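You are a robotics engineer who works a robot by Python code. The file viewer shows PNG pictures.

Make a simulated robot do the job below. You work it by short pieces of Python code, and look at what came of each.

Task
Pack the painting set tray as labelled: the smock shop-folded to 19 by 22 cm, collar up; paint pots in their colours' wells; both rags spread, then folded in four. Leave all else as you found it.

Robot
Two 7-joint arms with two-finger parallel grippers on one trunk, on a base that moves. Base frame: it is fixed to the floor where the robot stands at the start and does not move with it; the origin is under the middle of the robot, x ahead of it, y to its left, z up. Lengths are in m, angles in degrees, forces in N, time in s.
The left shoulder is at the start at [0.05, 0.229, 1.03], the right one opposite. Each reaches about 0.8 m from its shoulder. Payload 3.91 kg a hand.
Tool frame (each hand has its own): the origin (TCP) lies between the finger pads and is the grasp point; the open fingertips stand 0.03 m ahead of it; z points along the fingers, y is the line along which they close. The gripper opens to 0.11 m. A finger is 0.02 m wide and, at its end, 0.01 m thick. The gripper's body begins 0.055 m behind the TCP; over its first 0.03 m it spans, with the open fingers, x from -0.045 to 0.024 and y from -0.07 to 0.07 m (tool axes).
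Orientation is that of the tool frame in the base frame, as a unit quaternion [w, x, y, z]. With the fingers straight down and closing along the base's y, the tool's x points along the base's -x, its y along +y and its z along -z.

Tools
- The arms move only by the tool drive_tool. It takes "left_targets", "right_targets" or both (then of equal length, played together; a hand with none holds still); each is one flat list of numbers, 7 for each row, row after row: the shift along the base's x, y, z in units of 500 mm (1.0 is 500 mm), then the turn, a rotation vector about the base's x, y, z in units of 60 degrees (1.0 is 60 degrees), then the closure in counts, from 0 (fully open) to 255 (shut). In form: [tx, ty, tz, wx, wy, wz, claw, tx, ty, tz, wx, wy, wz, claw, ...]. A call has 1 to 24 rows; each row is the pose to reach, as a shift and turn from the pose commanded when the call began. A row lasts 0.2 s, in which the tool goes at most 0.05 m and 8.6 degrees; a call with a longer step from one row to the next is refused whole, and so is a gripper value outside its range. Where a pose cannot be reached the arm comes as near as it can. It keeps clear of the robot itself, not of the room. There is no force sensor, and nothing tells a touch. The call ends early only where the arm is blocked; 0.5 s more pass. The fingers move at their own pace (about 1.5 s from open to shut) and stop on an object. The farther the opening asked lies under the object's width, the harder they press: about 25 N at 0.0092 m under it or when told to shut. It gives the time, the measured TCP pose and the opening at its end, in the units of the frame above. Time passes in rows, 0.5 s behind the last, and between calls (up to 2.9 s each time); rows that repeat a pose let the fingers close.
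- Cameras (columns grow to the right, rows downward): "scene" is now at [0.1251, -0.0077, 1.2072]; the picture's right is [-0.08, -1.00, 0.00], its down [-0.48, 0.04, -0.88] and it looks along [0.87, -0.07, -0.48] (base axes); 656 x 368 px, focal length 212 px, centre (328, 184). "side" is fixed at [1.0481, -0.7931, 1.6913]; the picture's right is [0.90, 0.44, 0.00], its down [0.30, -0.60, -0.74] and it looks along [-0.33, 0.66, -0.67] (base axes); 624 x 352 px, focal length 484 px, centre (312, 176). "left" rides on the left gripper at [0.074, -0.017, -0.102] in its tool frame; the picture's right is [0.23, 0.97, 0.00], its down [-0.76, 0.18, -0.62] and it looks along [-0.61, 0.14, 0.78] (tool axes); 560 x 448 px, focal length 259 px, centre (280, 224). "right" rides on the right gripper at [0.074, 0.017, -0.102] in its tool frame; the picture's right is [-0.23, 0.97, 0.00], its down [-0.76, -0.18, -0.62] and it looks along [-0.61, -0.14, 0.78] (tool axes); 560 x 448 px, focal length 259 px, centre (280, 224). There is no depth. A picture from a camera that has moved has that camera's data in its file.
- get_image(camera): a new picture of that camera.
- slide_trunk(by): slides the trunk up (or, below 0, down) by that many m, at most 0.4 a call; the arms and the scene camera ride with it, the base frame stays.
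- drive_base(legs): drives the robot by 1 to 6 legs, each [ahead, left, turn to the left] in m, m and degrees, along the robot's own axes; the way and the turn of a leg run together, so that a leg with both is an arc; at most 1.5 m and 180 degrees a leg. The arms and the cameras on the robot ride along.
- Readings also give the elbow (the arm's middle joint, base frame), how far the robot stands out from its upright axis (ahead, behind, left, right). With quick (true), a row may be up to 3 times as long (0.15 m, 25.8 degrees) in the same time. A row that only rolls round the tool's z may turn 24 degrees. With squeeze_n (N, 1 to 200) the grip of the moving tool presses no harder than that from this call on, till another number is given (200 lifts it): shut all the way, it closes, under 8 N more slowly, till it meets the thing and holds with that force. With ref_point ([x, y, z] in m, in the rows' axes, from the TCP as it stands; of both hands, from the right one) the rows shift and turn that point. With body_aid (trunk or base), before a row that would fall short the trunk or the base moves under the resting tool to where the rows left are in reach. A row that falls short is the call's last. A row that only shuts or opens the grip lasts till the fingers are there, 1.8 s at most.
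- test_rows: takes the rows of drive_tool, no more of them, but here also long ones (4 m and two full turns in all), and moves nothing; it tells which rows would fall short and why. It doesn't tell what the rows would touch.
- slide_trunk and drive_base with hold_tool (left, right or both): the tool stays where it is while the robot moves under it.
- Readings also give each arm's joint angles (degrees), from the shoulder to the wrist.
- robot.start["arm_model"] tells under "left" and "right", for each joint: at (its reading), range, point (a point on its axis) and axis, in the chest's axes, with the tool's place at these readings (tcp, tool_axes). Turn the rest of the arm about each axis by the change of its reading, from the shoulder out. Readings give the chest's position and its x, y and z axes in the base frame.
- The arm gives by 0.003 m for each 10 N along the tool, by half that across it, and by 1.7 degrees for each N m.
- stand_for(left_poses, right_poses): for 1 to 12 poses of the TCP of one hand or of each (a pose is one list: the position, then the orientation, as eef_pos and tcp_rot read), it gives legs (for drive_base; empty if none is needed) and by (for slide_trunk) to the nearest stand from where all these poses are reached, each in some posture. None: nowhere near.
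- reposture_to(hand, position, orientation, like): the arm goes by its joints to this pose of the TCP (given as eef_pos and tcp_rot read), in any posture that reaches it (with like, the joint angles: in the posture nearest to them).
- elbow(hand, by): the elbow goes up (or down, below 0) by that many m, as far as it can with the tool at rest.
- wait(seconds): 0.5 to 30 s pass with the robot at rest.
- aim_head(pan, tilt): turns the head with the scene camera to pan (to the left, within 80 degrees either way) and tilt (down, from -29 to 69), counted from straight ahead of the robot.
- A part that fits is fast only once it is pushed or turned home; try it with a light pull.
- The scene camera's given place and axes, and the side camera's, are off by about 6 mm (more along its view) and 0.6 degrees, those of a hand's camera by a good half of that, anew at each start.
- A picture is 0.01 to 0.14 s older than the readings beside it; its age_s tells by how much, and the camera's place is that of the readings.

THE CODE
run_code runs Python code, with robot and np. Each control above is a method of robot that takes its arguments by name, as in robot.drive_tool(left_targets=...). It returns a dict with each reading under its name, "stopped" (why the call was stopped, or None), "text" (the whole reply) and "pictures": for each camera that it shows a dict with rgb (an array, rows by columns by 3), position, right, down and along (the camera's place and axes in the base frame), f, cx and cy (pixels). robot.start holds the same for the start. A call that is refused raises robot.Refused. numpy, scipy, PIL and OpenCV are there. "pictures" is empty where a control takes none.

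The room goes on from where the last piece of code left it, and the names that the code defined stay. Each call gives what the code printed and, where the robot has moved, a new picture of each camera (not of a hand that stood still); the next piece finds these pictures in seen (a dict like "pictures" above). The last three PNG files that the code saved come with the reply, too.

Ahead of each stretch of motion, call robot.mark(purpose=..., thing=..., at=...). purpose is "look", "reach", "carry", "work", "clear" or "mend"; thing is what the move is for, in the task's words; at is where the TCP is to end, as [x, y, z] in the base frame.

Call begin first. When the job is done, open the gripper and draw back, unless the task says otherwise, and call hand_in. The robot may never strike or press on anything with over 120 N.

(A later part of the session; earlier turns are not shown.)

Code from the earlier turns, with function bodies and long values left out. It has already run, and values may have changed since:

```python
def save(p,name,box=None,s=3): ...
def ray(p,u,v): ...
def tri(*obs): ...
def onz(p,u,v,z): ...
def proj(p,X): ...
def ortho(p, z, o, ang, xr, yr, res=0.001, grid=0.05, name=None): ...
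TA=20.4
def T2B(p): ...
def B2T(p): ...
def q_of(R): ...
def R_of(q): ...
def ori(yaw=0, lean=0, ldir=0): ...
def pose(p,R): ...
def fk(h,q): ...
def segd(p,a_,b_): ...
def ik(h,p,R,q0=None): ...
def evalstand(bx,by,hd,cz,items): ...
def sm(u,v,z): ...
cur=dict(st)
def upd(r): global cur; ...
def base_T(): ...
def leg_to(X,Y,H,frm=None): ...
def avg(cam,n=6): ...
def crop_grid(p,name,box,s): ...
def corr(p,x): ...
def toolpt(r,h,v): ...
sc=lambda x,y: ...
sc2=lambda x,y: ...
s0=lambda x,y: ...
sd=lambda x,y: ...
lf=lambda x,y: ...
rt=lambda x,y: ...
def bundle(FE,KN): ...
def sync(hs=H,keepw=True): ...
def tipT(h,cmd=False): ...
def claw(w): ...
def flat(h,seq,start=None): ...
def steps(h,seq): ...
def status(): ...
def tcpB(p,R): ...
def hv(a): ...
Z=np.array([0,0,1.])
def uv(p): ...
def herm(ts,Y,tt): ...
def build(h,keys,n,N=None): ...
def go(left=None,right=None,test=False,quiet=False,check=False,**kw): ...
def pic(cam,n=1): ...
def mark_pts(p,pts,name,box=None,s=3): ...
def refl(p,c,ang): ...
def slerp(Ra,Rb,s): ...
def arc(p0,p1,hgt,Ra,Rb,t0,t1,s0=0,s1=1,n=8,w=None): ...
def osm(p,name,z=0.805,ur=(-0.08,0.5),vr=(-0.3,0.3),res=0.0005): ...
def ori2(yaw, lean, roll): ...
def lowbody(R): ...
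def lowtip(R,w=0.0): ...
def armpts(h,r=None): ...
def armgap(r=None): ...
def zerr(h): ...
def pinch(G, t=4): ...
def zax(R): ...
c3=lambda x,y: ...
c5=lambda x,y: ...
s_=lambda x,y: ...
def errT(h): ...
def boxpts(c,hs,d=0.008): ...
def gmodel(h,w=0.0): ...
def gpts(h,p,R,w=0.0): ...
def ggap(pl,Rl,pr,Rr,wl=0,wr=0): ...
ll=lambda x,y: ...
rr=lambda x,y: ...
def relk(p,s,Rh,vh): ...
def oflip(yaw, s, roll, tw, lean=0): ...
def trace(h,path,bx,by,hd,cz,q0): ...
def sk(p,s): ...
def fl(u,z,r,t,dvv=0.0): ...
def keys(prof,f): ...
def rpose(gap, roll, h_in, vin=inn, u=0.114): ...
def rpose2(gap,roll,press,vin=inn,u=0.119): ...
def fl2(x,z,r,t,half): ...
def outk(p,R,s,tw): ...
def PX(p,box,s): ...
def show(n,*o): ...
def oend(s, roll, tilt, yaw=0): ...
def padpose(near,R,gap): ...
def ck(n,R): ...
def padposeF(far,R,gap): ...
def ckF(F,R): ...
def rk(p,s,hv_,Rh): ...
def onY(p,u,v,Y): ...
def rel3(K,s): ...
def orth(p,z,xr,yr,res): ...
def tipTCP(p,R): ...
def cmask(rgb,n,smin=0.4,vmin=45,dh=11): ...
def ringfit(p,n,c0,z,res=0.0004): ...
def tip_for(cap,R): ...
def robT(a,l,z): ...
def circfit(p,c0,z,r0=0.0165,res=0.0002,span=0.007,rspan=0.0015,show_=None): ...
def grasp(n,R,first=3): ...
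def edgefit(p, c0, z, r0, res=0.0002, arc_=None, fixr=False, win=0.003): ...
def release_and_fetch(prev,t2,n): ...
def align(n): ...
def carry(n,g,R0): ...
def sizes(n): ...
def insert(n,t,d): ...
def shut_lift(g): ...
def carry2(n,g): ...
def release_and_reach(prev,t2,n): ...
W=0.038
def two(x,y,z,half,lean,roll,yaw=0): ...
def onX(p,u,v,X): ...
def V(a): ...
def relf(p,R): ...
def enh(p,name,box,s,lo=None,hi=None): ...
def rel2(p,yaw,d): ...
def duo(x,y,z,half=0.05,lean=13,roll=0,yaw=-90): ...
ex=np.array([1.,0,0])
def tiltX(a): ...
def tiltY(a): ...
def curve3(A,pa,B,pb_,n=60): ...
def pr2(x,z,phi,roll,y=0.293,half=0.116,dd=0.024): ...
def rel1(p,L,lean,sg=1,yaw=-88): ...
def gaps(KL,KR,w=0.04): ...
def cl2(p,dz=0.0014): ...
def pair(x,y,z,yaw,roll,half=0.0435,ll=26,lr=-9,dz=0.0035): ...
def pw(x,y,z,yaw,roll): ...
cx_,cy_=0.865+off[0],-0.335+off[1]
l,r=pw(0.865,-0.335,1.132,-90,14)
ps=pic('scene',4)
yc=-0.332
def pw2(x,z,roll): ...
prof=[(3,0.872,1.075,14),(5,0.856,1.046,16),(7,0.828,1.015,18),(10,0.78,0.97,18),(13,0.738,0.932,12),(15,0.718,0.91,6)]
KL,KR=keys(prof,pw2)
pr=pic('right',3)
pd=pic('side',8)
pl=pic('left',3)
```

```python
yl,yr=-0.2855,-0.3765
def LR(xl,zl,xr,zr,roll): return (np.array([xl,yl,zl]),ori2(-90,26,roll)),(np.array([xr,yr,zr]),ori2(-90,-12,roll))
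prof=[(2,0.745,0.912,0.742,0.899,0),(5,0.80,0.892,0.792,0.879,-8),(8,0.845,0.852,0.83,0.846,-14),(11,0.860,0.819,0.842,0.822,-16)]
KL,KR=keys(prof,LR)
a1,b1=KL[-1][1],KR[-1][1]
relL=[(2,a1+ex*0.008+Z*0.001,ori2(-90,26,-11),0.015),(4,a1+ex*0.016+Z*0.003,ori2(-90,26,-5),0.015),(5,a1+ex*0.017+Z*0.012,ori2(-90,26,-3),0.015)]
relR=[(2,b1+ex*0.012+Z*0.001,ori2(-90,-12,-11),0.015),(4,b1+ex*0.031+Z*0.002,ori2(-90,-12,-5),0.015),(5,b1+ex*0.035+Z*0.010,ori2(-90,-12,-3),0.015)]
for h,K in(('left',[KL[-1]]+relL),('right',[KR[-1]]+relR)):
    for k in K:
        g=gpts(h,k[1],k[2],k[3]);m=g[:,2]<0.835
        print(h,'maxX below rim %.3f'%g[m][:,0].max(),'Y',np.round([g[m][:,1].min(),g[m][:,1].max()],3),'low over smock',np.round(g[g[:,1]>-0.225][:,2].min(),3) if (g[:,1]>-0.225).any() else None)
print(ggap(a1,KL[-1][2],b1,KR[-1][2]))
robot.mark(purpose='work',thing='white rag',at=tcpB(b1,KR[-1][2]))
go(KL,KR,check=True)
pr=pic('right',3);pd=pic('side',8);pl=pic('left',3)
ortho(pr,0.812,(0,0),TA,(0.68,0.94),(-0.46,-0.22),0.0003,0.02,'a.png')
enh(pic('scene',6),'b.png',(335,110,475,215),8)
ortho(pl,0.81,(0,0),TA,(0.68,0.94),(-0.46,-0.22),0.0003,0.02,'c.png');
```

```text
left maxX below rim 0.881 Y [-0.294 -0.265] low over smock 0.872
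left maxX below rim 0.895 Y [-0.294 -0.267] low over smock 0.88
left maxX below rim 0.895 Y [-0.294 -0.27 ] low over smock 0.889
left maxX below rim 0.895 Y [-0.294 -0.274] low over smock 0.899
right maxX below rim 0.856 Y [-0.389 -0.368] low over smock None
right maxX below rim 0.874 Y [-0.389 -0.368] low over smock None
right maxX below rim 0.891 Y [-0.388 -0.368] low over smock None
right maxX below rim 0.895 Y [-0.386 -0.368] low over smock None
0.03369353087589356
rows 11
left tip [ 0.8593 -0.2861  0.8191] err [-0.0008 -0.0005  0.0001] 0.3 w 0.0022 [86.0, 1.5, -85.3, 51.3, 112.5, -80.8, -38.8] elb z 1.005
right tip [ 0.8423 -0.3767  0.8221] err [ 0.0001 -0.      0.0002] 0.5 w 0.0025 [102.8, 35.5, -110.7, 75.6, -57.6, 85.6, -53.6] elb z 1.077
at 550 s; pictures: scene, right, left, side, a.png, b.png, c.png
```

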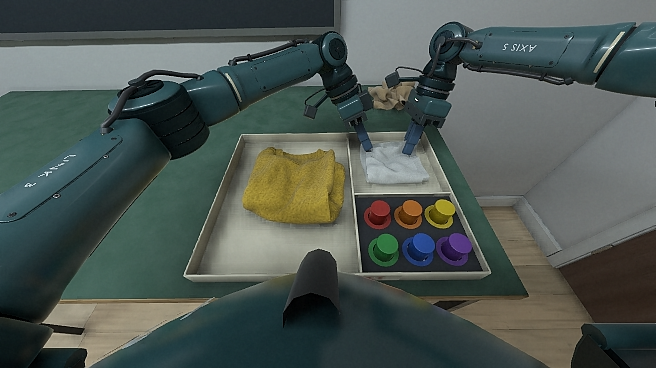

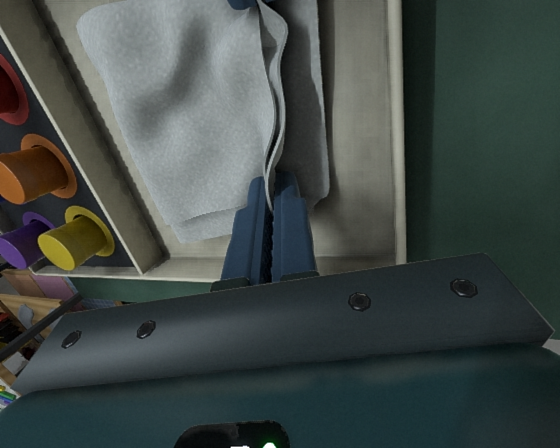

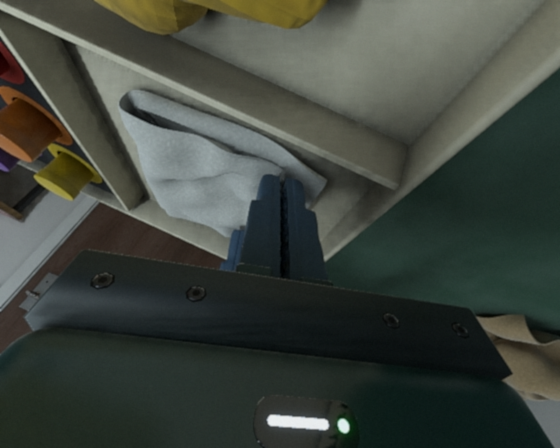

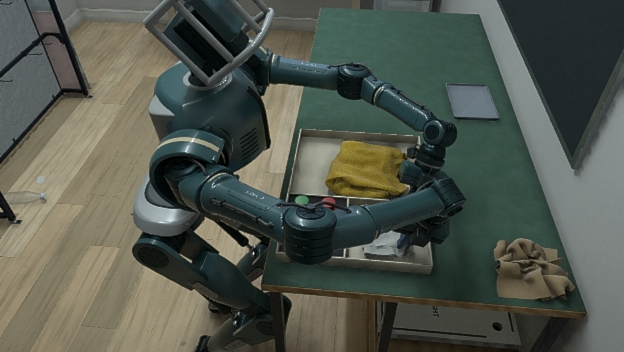

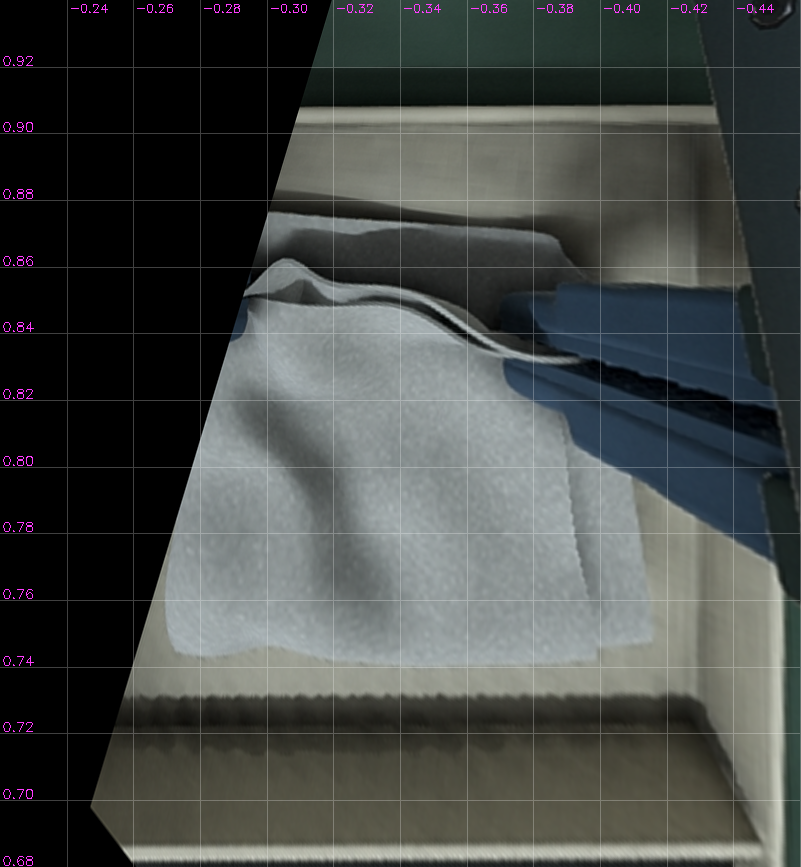

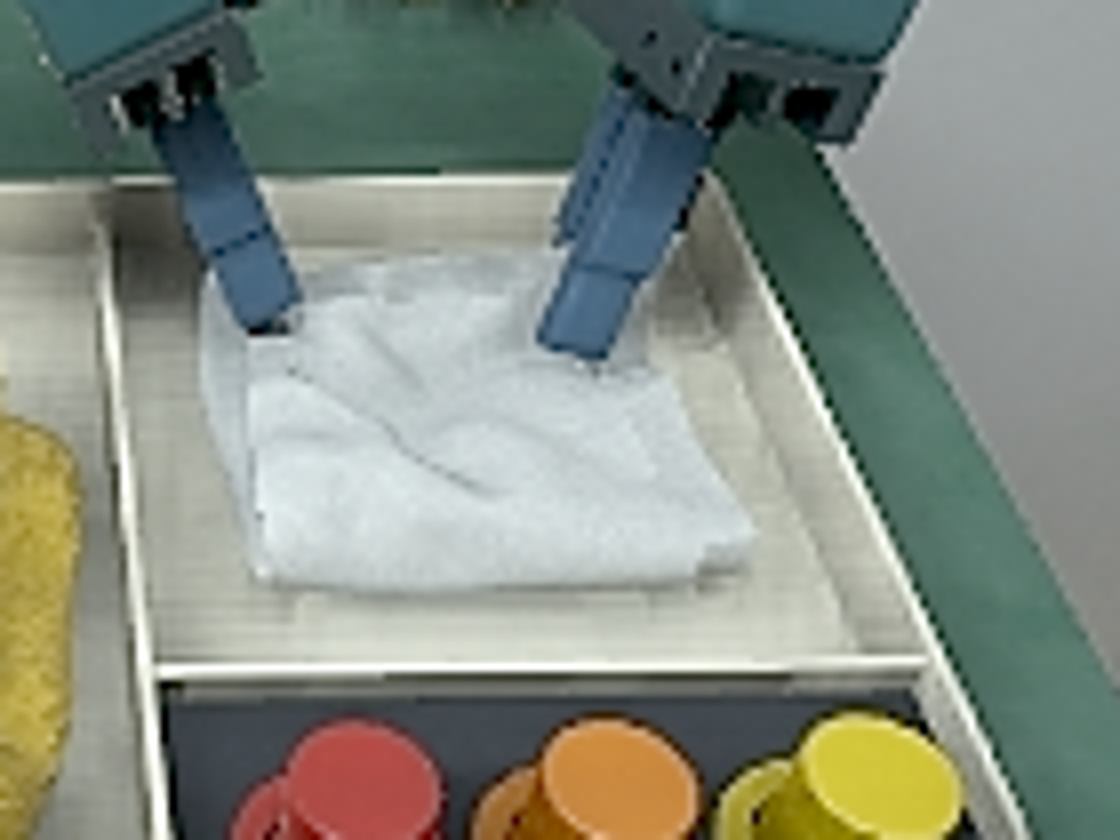

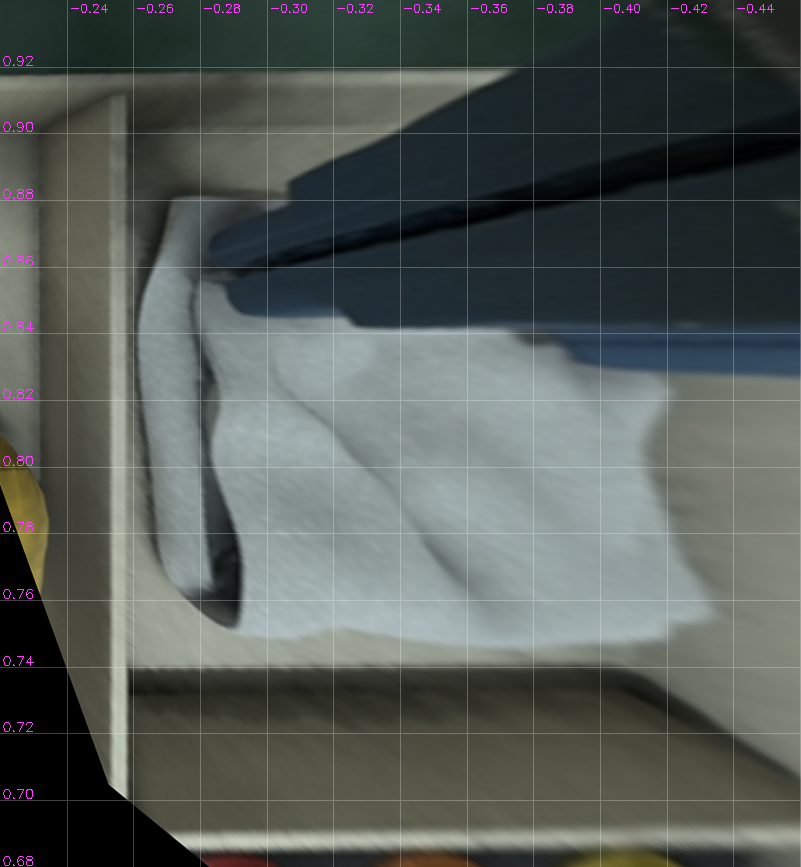

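```python
ul=np.array([0.895,-0.25,0.915]);ur=np.array([0.90,-0.42,0.915])
KL=relL+[(7,a1+np.array([0.018,0.006,0.045]),ori2(-88,22,2),0.02),(10,ul,ori2(-78,16,14),0.03)]
KR=relR+[(7,b1+np.array([0.036,-0.006,0.045]),ori2(-88,-10,2),0.02),(10,ur,ori2(-78,-6,12),0.03)]
robot.mark(purpose='clear',thing='white rag',at=tcpB(ur,KR[-1][2]))
go(KL,KR,check=True)
pr=pic('right',3);pd=pic('side',8);pl=pic('left',3);ps=pic('scene',6)
ortho(pr,0.812,(0,0),TA,(0.68,0.94),(-0.46,-0.22),0.0003,0.02,'a.png')
enh(ps,'b.png',(335,110,475,215),8)
ortho(pr,0.808,(0,0),TA,(1.0,1.25),(-0.53,-0.28),0.0003,0.02,'c.png');
```

```text
rows 10
left tip [ 0.8956 -0.2494  0.9156] err [0.0006 0.0005 0.0006] 0.2 w 0.03 [104.1, 8.5, -92.6, 74.4, 93.5, -74.8, -12.9] elb z 1.0989
right tip [ 0.9001 -0.42    0.9153] err [ 0.0001 -0.0001  0.0003] 0.3 w 0.03 [114.6, 43.9, -108.4, 84.2, -72.0, 77.5, -65.2] elb z 1.1179
at 552 s; pictures: scene, right, left, side, a.png, b.png, c.png
```

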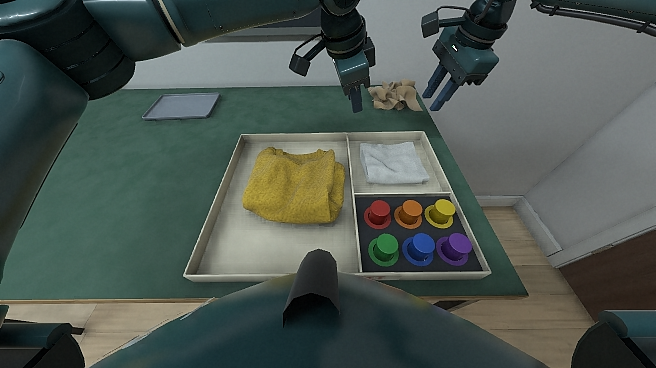

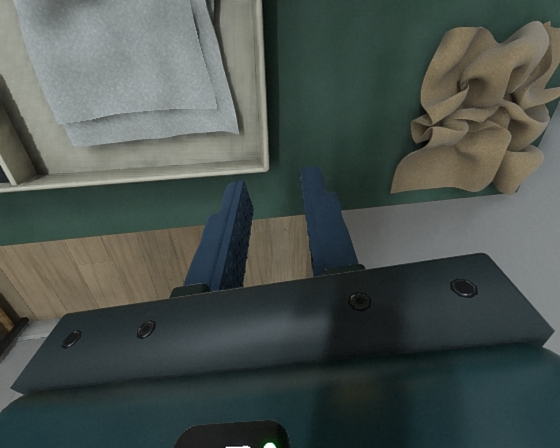

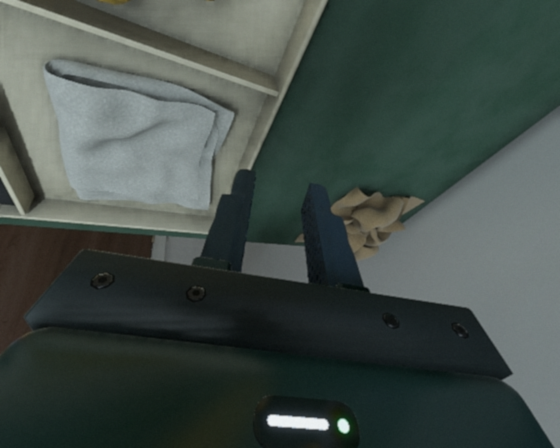

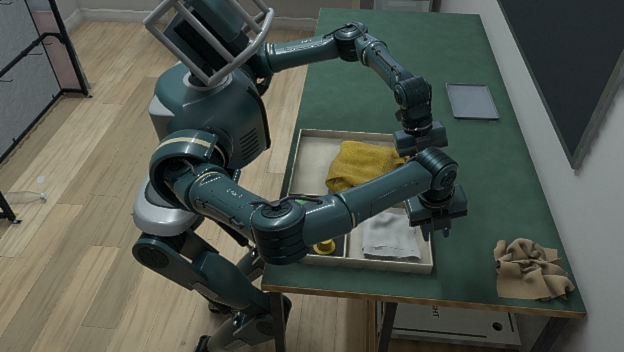

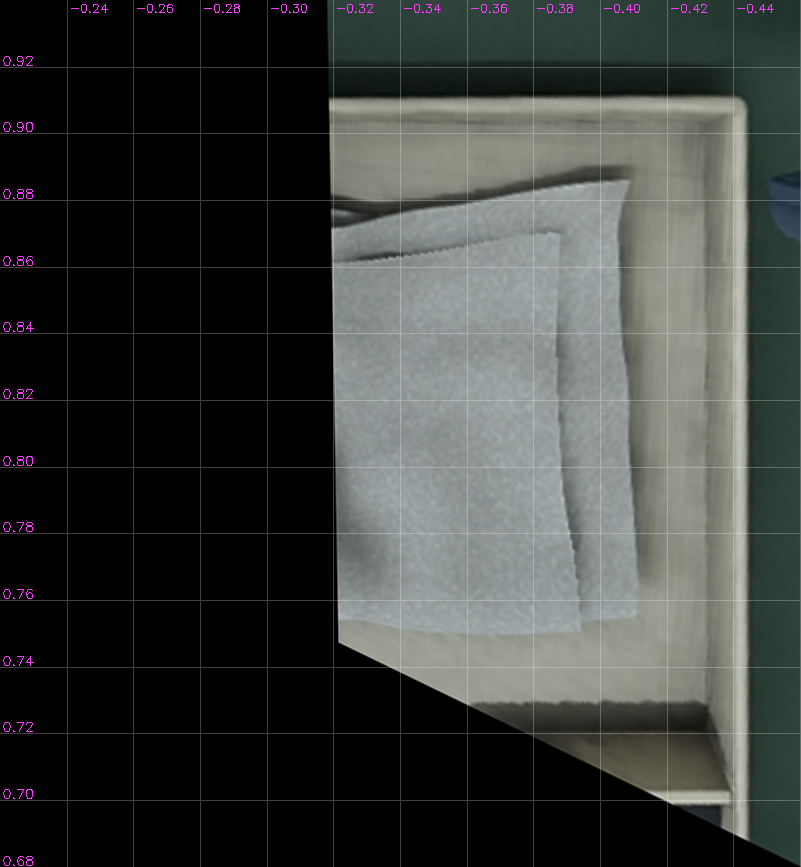

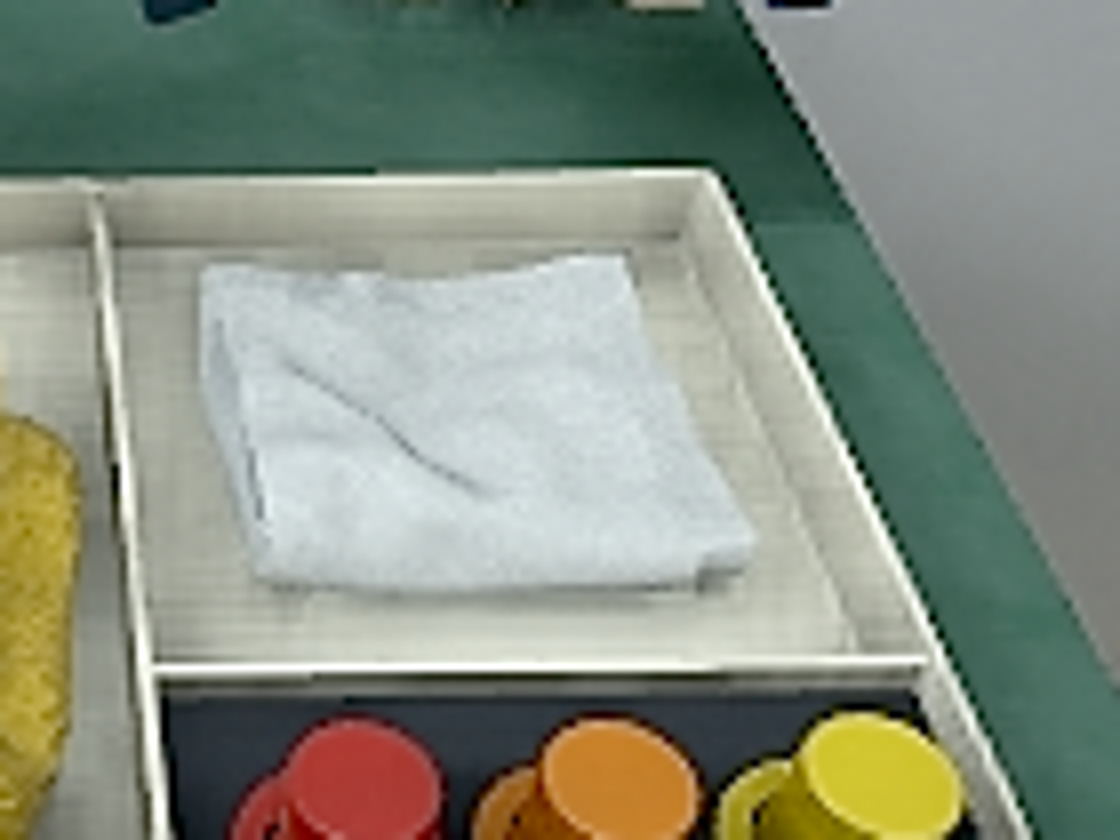

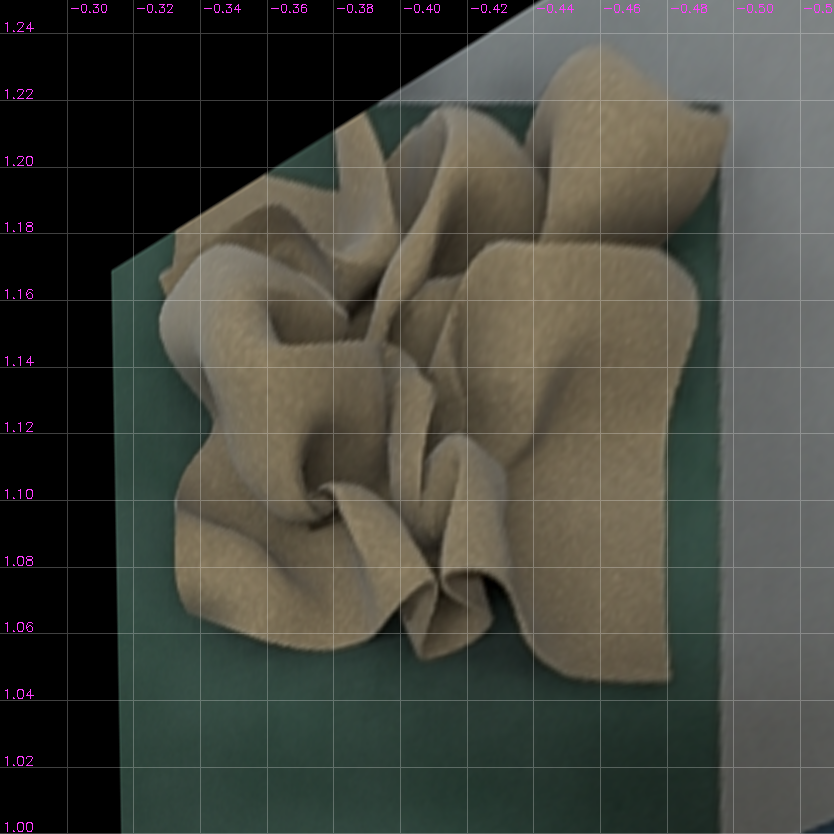

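```python
pr=pic('right',8);pl=pic('left',8);ps=pic('scene',12);pd=pic('side',12)
br=(380,10,560,210);enh(pr,'a.png',br,5)
bs=(360,74,430,118);enh(ps,'b.png',bs,15)
bd=(485,230,585,308);enh(pd,'c.png',bd,11)
```

```text
at 552 s; pictures: a.png, b.png, c.png
```

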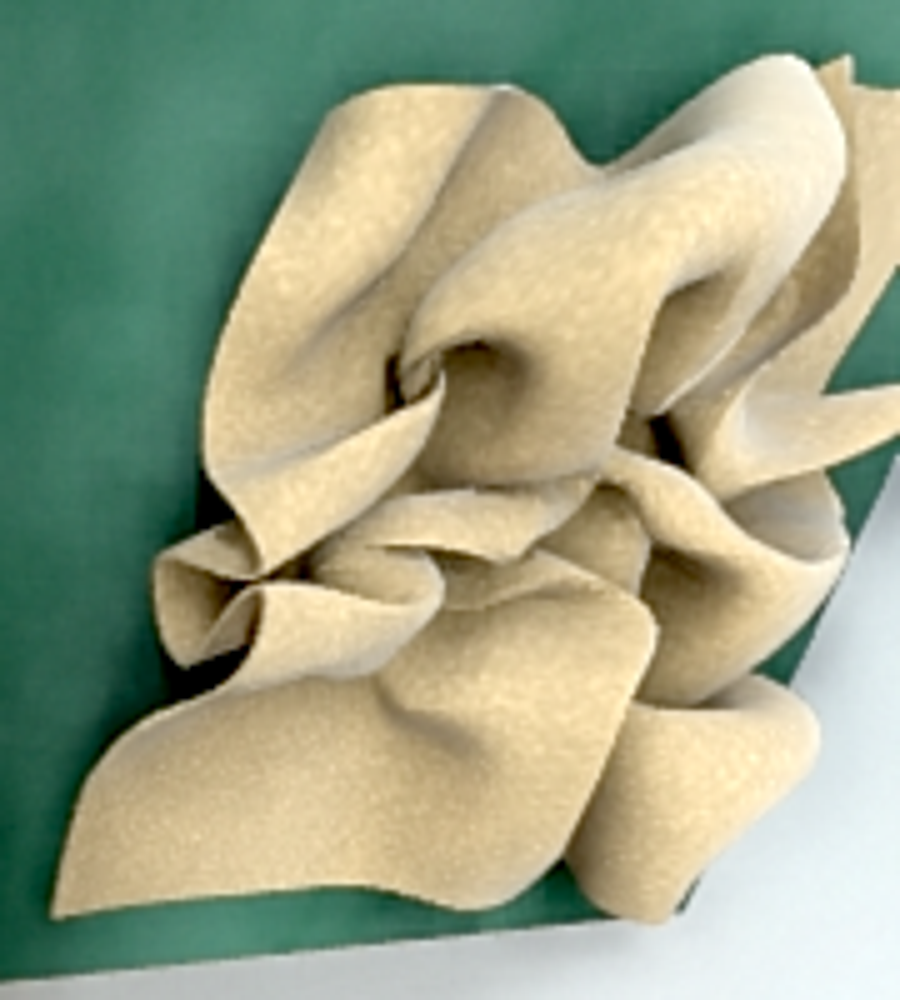

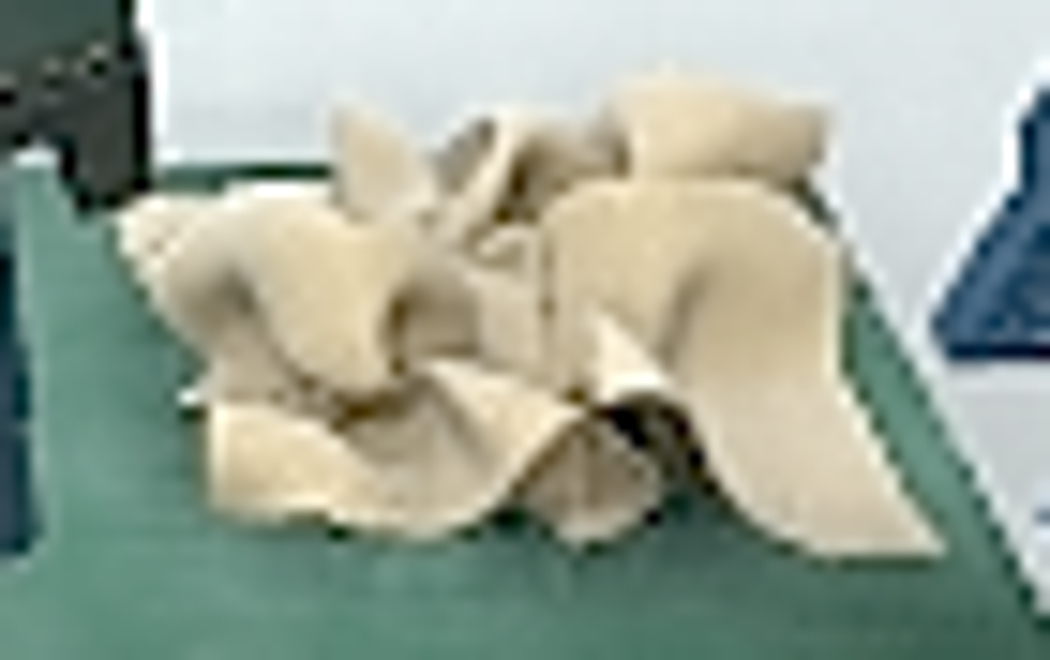

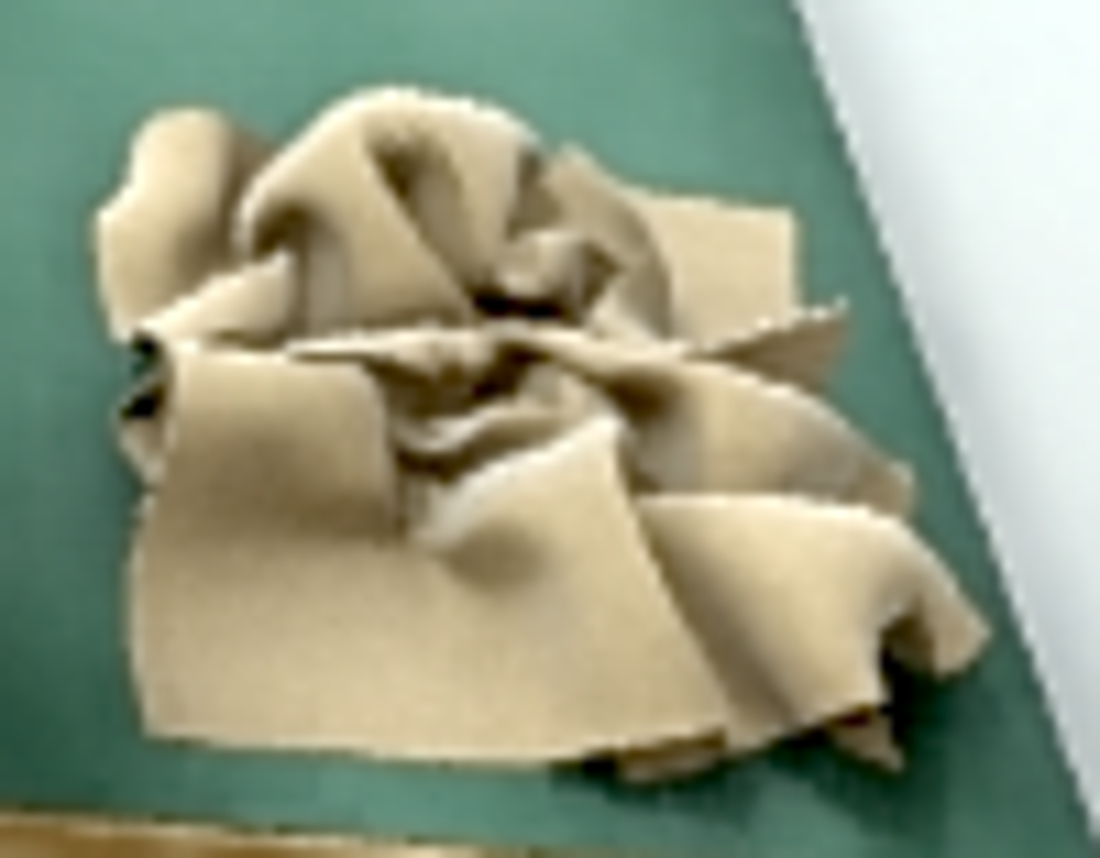

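```python
R3=PX(pr,br,5);S3=PX(ps,bs,15);D3=PX(pd,bd,11)
bl=(290,175,430,270);enh(pl,'a.png',bl,8)
show('NR',R3(52,918),S3(942,550),D3(148,738))
show('NL',R3(335,108),S3(215,515))
show('arch',R3(490,90),S3(220,405),D3(200,108))
show('NL edge',R3(205,440),S3(430,538))
for z in (0.80,0.803,0.806): print(z,np.round(B2T(onz(*R3(335,108),z)),4),np.round(B2T(onz(*S3(215,515),z)),4),'edge',np.round(B2T(onz(*R3(100,972),z)),4),np.round(B2T(onz(*D3(150,818),z)),4))
print(ggap.__name__)
for yw,ln in[(-15,38),(-20,38),(-25,36),(-25,40),(-15,44)]:
    R=ori2(yw,ln,0);p=np.array([1.085,-0.338,0.805]);g=gpts('left',p,R,W);m=g[:,0]<0.915
    print(yw,ln,'over tray',round(g[m][:,2].min(),3),'low',round(g[:,2].min(),3));evalstand(0.3432,-0.19,0,1.03,[('left',p,R)])
evalstand(0.3432,-0.19,0,1.03,[('right',np.array([1.06,-0.478,0.806]),ori2(0,l_,0)) for l_ in(15,20,25)])
```

```text
NR [ 1.0483 -0.4804  0.8016] [0.0029, 0.0035, 0.0022]
NL [ 1.0772 -0.3335  0.7947] [0.0002, 0.0002]
arch [ 1.0807 -0.3328  0.8197] [0.0037, 0.0022, 0.0021]
NL edge [ 1.0725 -0.3832  0.7895] [0.0045, 0.0045]
0.8 [ 1.0729 -0.3344  0.8   ] [ 1.0688 -0.3314  0.8   ] edge [ 1.0663 -0.4996  0.8   ] [ 1.0439 -0.4992  0.8   ]
0.803 [ 1.0705 -0.3348  0.803 ] [ 1.0638 -0.3303  0.803 ] edge [ 1.064 -0.498  0.803] [ 1.0428 -0.5013  0.803 ]
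0.806 [ 1.0682 -0.3351  0.806 ] [ 1.0589 -0.3291  0.806 ] edge [ 1.0618 -0.4964  0.806 ] [ 1.0417 -0.5033  0.806 ]
ggap
-15 38 over tray 0.855 low 0.799
   left [ 1.085 -0.338  0.805] err 0.051 8.6 [ 81 -21 -90  17  64 -40  33] elbow [ 0.33  0.1  -0.05] clear 0.33
-20 38 over tray 0.862 low 0.799
   left [ 1.085 -0.338  0.805] err 0.049 8.2 [ 81 -21 -90  16  69 -39  25] elbow [ 0.33  0.1  -0.05] clear 0.33
-25 36 over tray 0.876 low 0.8
   left [ 1.085 -0.338  0.805] err 0.051 8.6 [ 81 -21 -90  15  75 -39  16] elbow [ 0.33  0.1  -0.04] clear 0.33
-25 40 over tray 0.856 low 0.799
   left [ 1.085 -0.338  0.805] err 0.046 7.2 [ 80 -21 -90  15  73 -36  17] elbow [ 0.33  0.1  -0.05] clear 0.33
-15 44 over tray 0.838 low 0.799
   left [ 1.085 -0.338  0.805] err 0.044 6.8 [ 80 -21 -90  18  58 -36  37] elbow [ 0.33  0.1  -0.05] clear 0.33
   right [ 1.06  -0.478  0.806] err 0.010 3.0 [  87   17  -95   25  -90   68 -170] elbow [ 0.35 -0.3  -0.02] clear 0.45
   right [ 1.06  -0.478  0.806] err 0.003 0.8 [  87   19  -95   28  -90   64 -170] elbow [ 0.35 -0.31 -0.02] clear 0.45
   right [ 1.06  -0.478  0.806] err 0.000 0.0 [  85   24  -91   37  -96   60 -165] elbow [ 0.34 -0.34 -0.02] clear 0.46
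at 552 s; pictures: a.png
```

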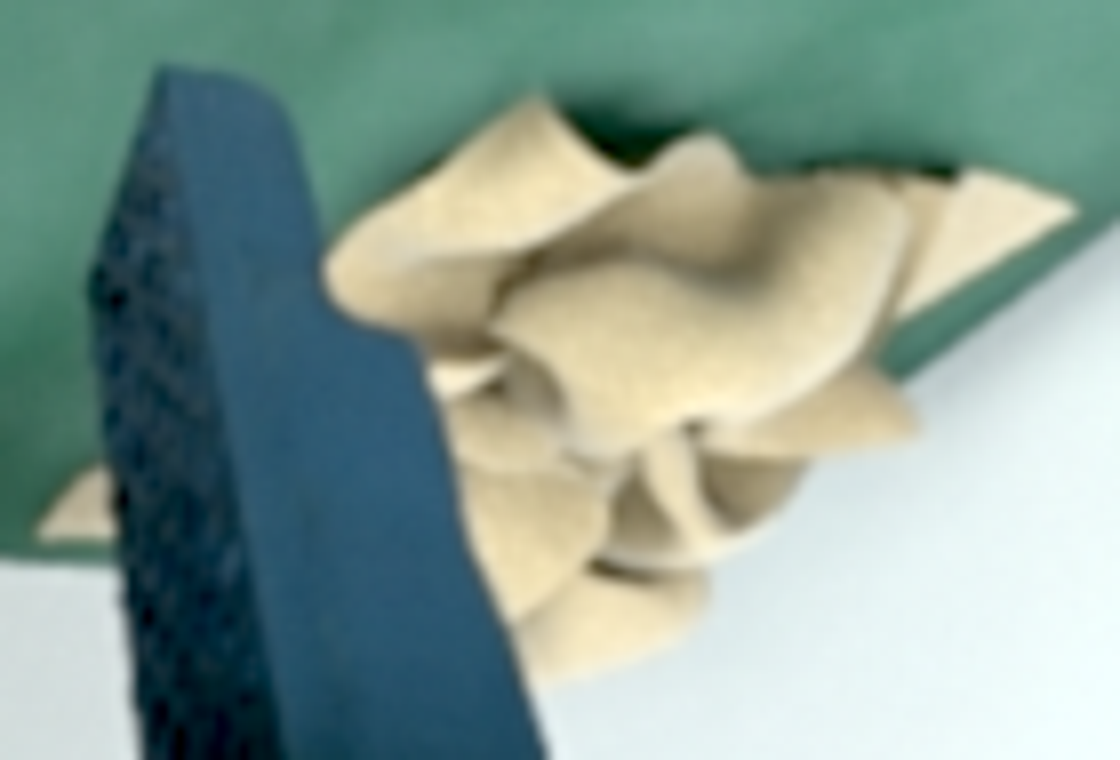

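```python
def pose7(p,R):
    q=R.as_quat();return tcpB(p,R)+[float(q[3]),float(q[0]),float(q[1]),float(q[2])]
for yw,ln,lr in[(-15,35,25),(-20,28,28)]:
    r=robot.stand_for(left_poses=[pose7(np.array([1.085,-0.338,0.805]),ori2(yw,ln,0))],right_poses=[pose7(np.array([1.06,-0.478,0.806]),ori2(-5,lr,0))])
    print(r['text'])
print({k:v for k,v in cur.items() if k not in('pictures','text') and 'joint' not in k})
for st in[(0.345,-0.19,-15),(0.345,-0.2,-25),(0.36,-0.25,-15),(0.36,-0.2,-20)]:
    print(st);evalstand(*st,1.03,[('left',np.array([1.085,-0.338,0.805]),ori2(-20,36,0)),('right',np.array([1.06,-0.478,0.806]),ori2(-8,32,0))])
```

```text
legs: [[0.525, -0.675, 0.0], [0.0, 0.0, 60.0]]
by: 0.0
legs: [[0.525, -0.675, 0.0], [0.0, 0.0, 60.0]]
by: 0.0
{'stopped': None, 'clock': 552.1, 'left_eef_pos': [0.9161, 0.0816, 0.9436], 'left_tcp_rot': [0.178, 0.488, 0.854, 0.039], 'left_grip_width': 0.03, 'left_elbow': [0.6281, 0.3021, 1.0989], 'right_eef_pos': [0.9865, -0.086, 0.9445], 'right_tcp_rot': [0.003, 0.473, 0.873, 0.118], 'right_grip_width': 0.03, 'right_elbow': [0.7888, -0.3691, 1.1179], 'trunk travel left (down, up)': [-0.245, 0.258], 'robot x, y, heading': [0.388, -0.0586, 20.3], 'stands out': [0.6, 0.3, 0.31, 0.5], 'chest position': [0.3885, -0.0588, 1.0247], 'chest axes': [[0.9374, 0.3484, -0.0001], [-0.3484, 0.9374, 0.0], [0.0001, 0.0, 1.0]], 'head pan, tilt': [0.1, 49.9]}
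(0.345, -0.19, -15)
   left [ 1.085 -0.338  0.805] err 0.006 1.2 [ 81 -13 -52   8  39 -50  18] elbow [ 0.35  0.14 -0.04] clear 0.36
   right [ 1.06  -0.478  0.806] err 0.013 2.6 [  84   -8  -96    8  -91   49 -169] elbow [ 0.35 -0.17 -0.03] clear 0.37
(0.345, -0.2, -25)
   left [ 1.085 -0.338  0.805] err 0.000 0.0 [ 75  17 -70  48  48 -62  38] elbow [ 0.34  0.3  -0.07] clear 0.45
   right [ 1.06  -0.478  0.806] err 0.040 7.6 [  83  -18  -95    7  -95   44 -168] elbow [ 0.34 -0.11 -0.04] clear 0.34
(0.36, -0.25, -15)
   left [ 1.085 -0.338  0.805] err 0.000 0.0 [ 76  10 -73  45  51 -59  34] elbow [ 0.35  0.26 -0.07] clear 0.43
   right [ 1.06  -0.478  0.806] err 0.002 0.5 [  84  -13  -87    8 -104   53 -163] elbow [ 0.35 -0.14 -0.03] clear 0.36
(0.36, -0.2, -20)
   left [ 1.085 -0.338  0.805] err 0.000 0.0 [ 77   9 -73  43  49 -60  37] elbow [ 0.35  0.26 -0.07] clear 0.43
   right [ 1.06  -0.478  0.806] err 0.016 3.2 [  83  -13  -87    8 -102   49 -169] elbow [ 0.35 -0.14 -0.03] clear 0.36
at 552 s; pictures: scene, side
```

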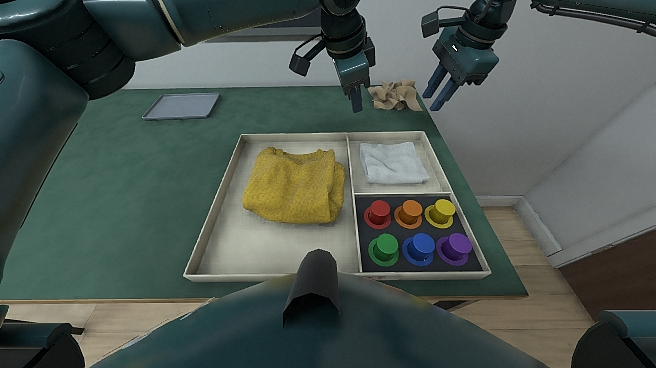

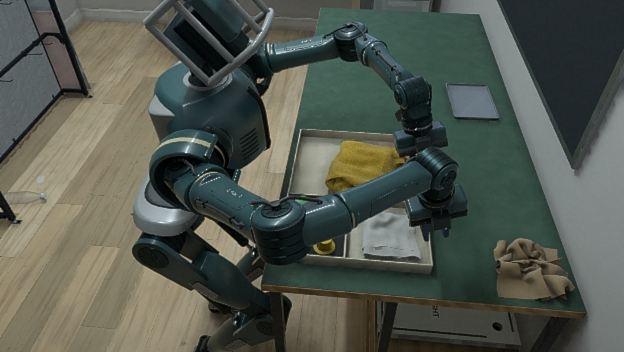

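```python
Rp=ori2(-18,29,0)
pp=np.array([1.084,-0.349,0.8068]);hl=np.array([0.95,-0.095,0.915]);Rl=ori2(-18,24,0)
KR=[(7,np.array([1.03,-0.375,0.875]),ori2(-30,24,3),0.005),(10,pp+np.array([-0.004,0,0.025]),Rp,0.0),(13,pp,Rp,0.0)]
KL=[(10,hl,Rl,W),(13,hl,Rl,W)]
gaps(KL,KR)
pd_=np.array([1.005,-0.277,0.8068])
go(KL+[(19,None,None,None)],KR+[(19,pd_,Rp,0.0)],test=True);print(ggap(hl,Rl,pd_,Rp,W,0))
robot.mark(purpose='reach',thing='brown rag',at=tcpB(pp,Rp))
go(KL,KR,check=True);print(zerr('right'))
enh(pic('right',3),'a.png',(130,60,430,290),4)
enh(pic('left',3),'b.png',(0,60,300,290),4)
```

```text
[(0.181, 0.073), (0.194, 0.072), (0.209, 0.068), (0.225, 0.064), (0.242, 0.061), (0.258, 0.069), (0.272, 0.086), (0.283, 0.105), (0.291, 0.12), (0.297, 0.117), (0.301, 0.115), (0.305, 0.114), (0.307, 0.113)]
rows 21 every row is in reach
0.048236593805000096
rows 15
left tip [ 0.9497 -0.0952  0.9156] err [-0.0003 -0.0002  0.0006] 0.2 w 0.038 [104.4, 26.9, -95.4, 80.5, 88.1, -73.8, 37.0] elb z 1.094
right tip [ 1.0837 -0.3486  0.8092] err [-0.0002  0.0004  0.0025] 0.2 w 0.0 [93.4, 4.1, -111.9, 30.8, -91.2, 61.7, -130.6] elb z 1.0359
0.002461408785818353
at 555 s; pictures: scene, right, left, side, a.png, b.png
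```

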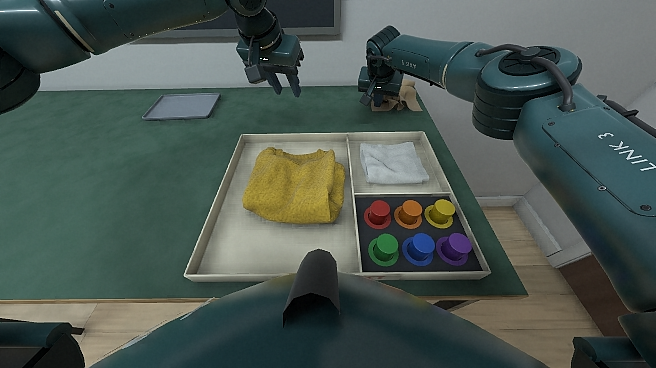

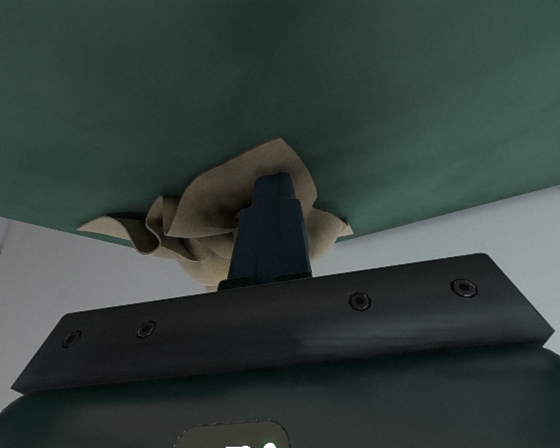

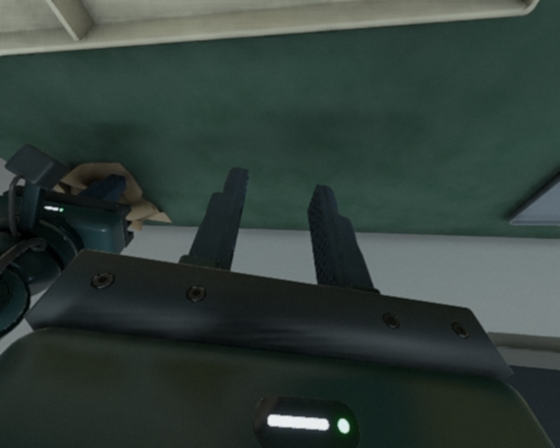

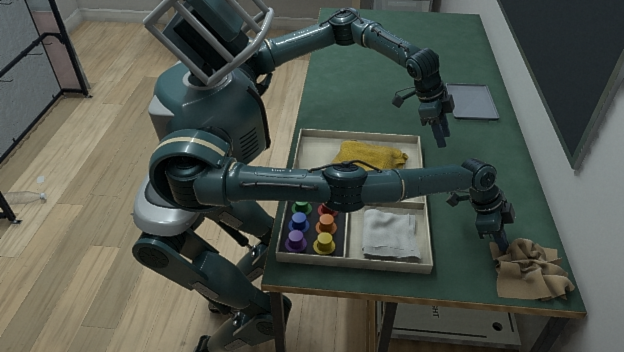

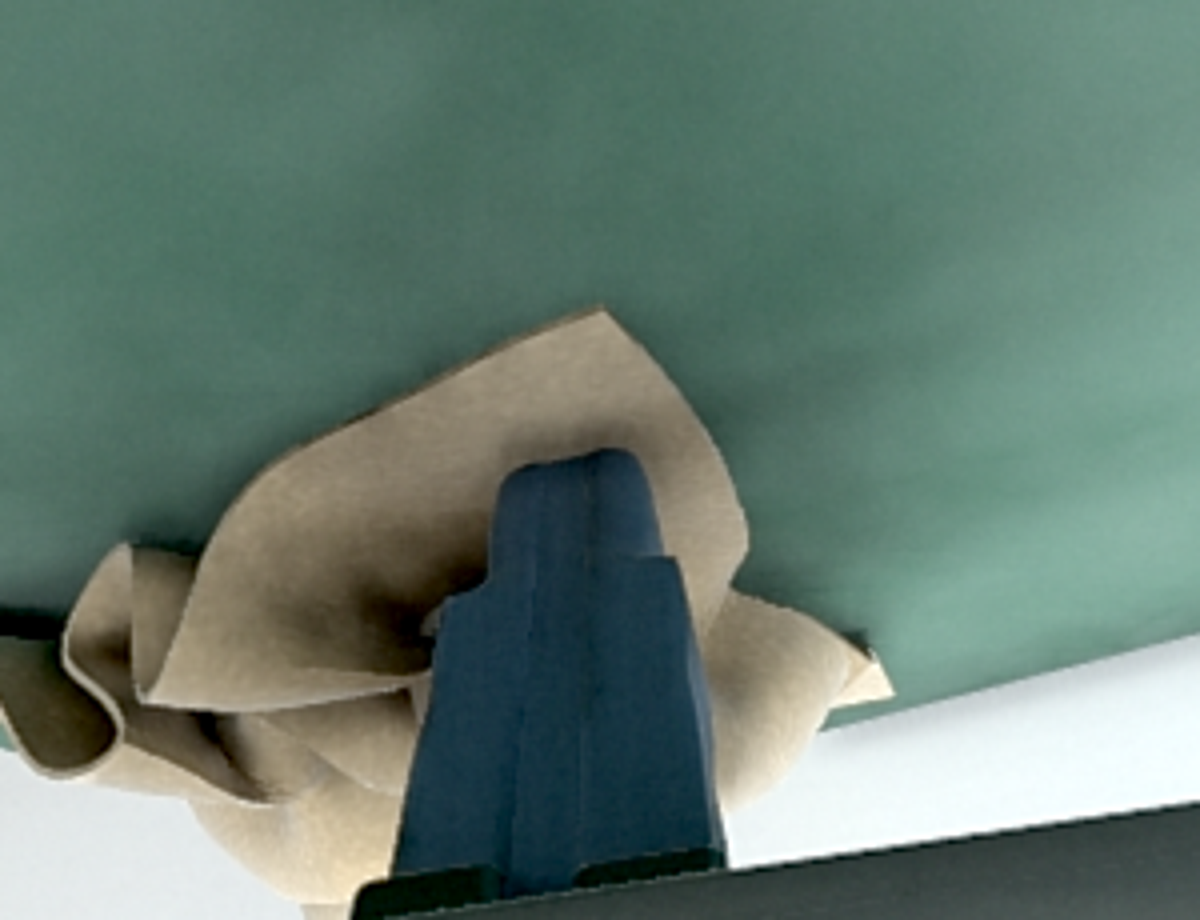

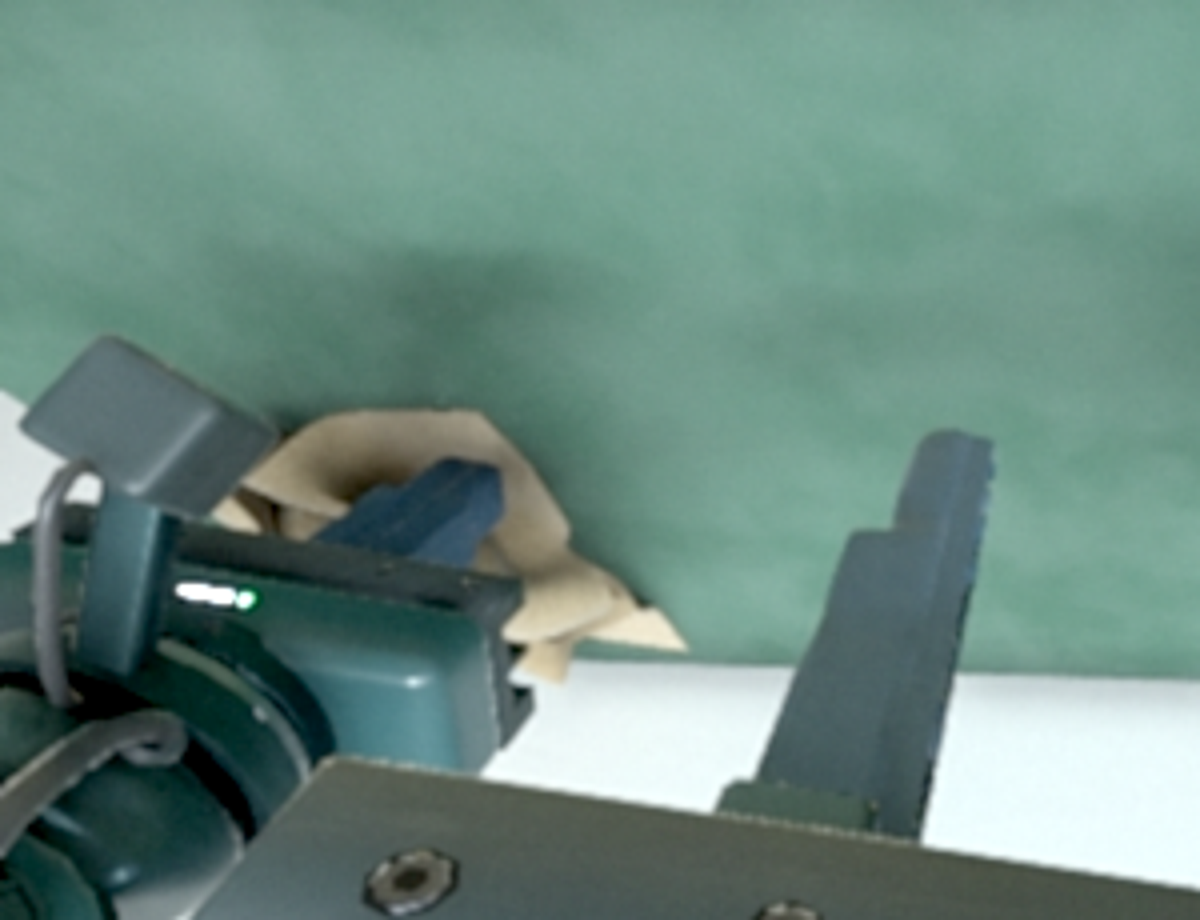

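```python
pd_=np.array([1.022,-0.283,0.8078])
robot.mark(purpose='work',thing='brown rag',at=tcpB(pd_,Rp))
go(None,[(1,pp+np.array([-0.004,0.004,0.001]),Rp,0.0),(7,pd_,Rp,0.0)],quiet=True);print(zerr('right'))
hr=np.array([1.035,-0.474,0.855]);Rr=ori2(-5,26,-1.5)
hl=np.array([0.985,-0.255,0.86]);Rl=ori2(-15,27,0)
KR=[(2,pd_+np.array([-0.003,-0.004,0.035]),Rp,0.0),(5,np.array([1.02,-0.37,0.875]),ori2(-12,27,0),0.02),(9,hr,Rr,0.034)]
KL=[(3,np.array([0.952,-0.105,0.912]),None,W),(9,hl,Rl,W)]
gaps(KL,KR)
robot.mark(purpose='reach',thing='brown rag',at=tcpB(hr,Rr))
go(KL,KR,check=True)
pl=pic('left',3);pr=pic('right',3)
ortho(pl,0.801,(0,0),TA,(0.94,1.14),(-0.40,-0.18),0.00025,0.02,'a.png');ortho(pr,0.805,(0,0),TA,(0.98,1.16),(-0.54,-0.36),0.00025,0.02,'b.png');
ortho(pic('side',6),0.805,(0,0),TA,(0.94,1.25),(-0.53,-0.2),0.0004,0.02,'c.png');
```

```text
0.0016614087858182192
[(0.22, 0.05), (0.211, 0.05), (0.217, 0.067), (0.231, 0.077), (0.235, 0.081), (0.231, 0.08), (0.229, 0.081), (0.227, 0.081), (0.225, 0.08)]
rows 9
left tip [ 0.9848 -0.2551  0.8598] err [-0.0001 -0.     -0.0001] 0.3 w 0.038 [97.9, -2.6, -98.8, 53.0, 83.8, -67.2, 43.8] elb z 1.065
right tip [ 1.0355 -0.4743  0.8549] err [ 0.0004 -0.0002 -0.0002] 0.3 w 0.0343 [103.5, 32.1, -111.9, 60.2, -88.6, 61.8, -145.3] elb z 1.0819
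at 560 s; pictures: scene, right, left, side, a.png, b.png, c.png
```

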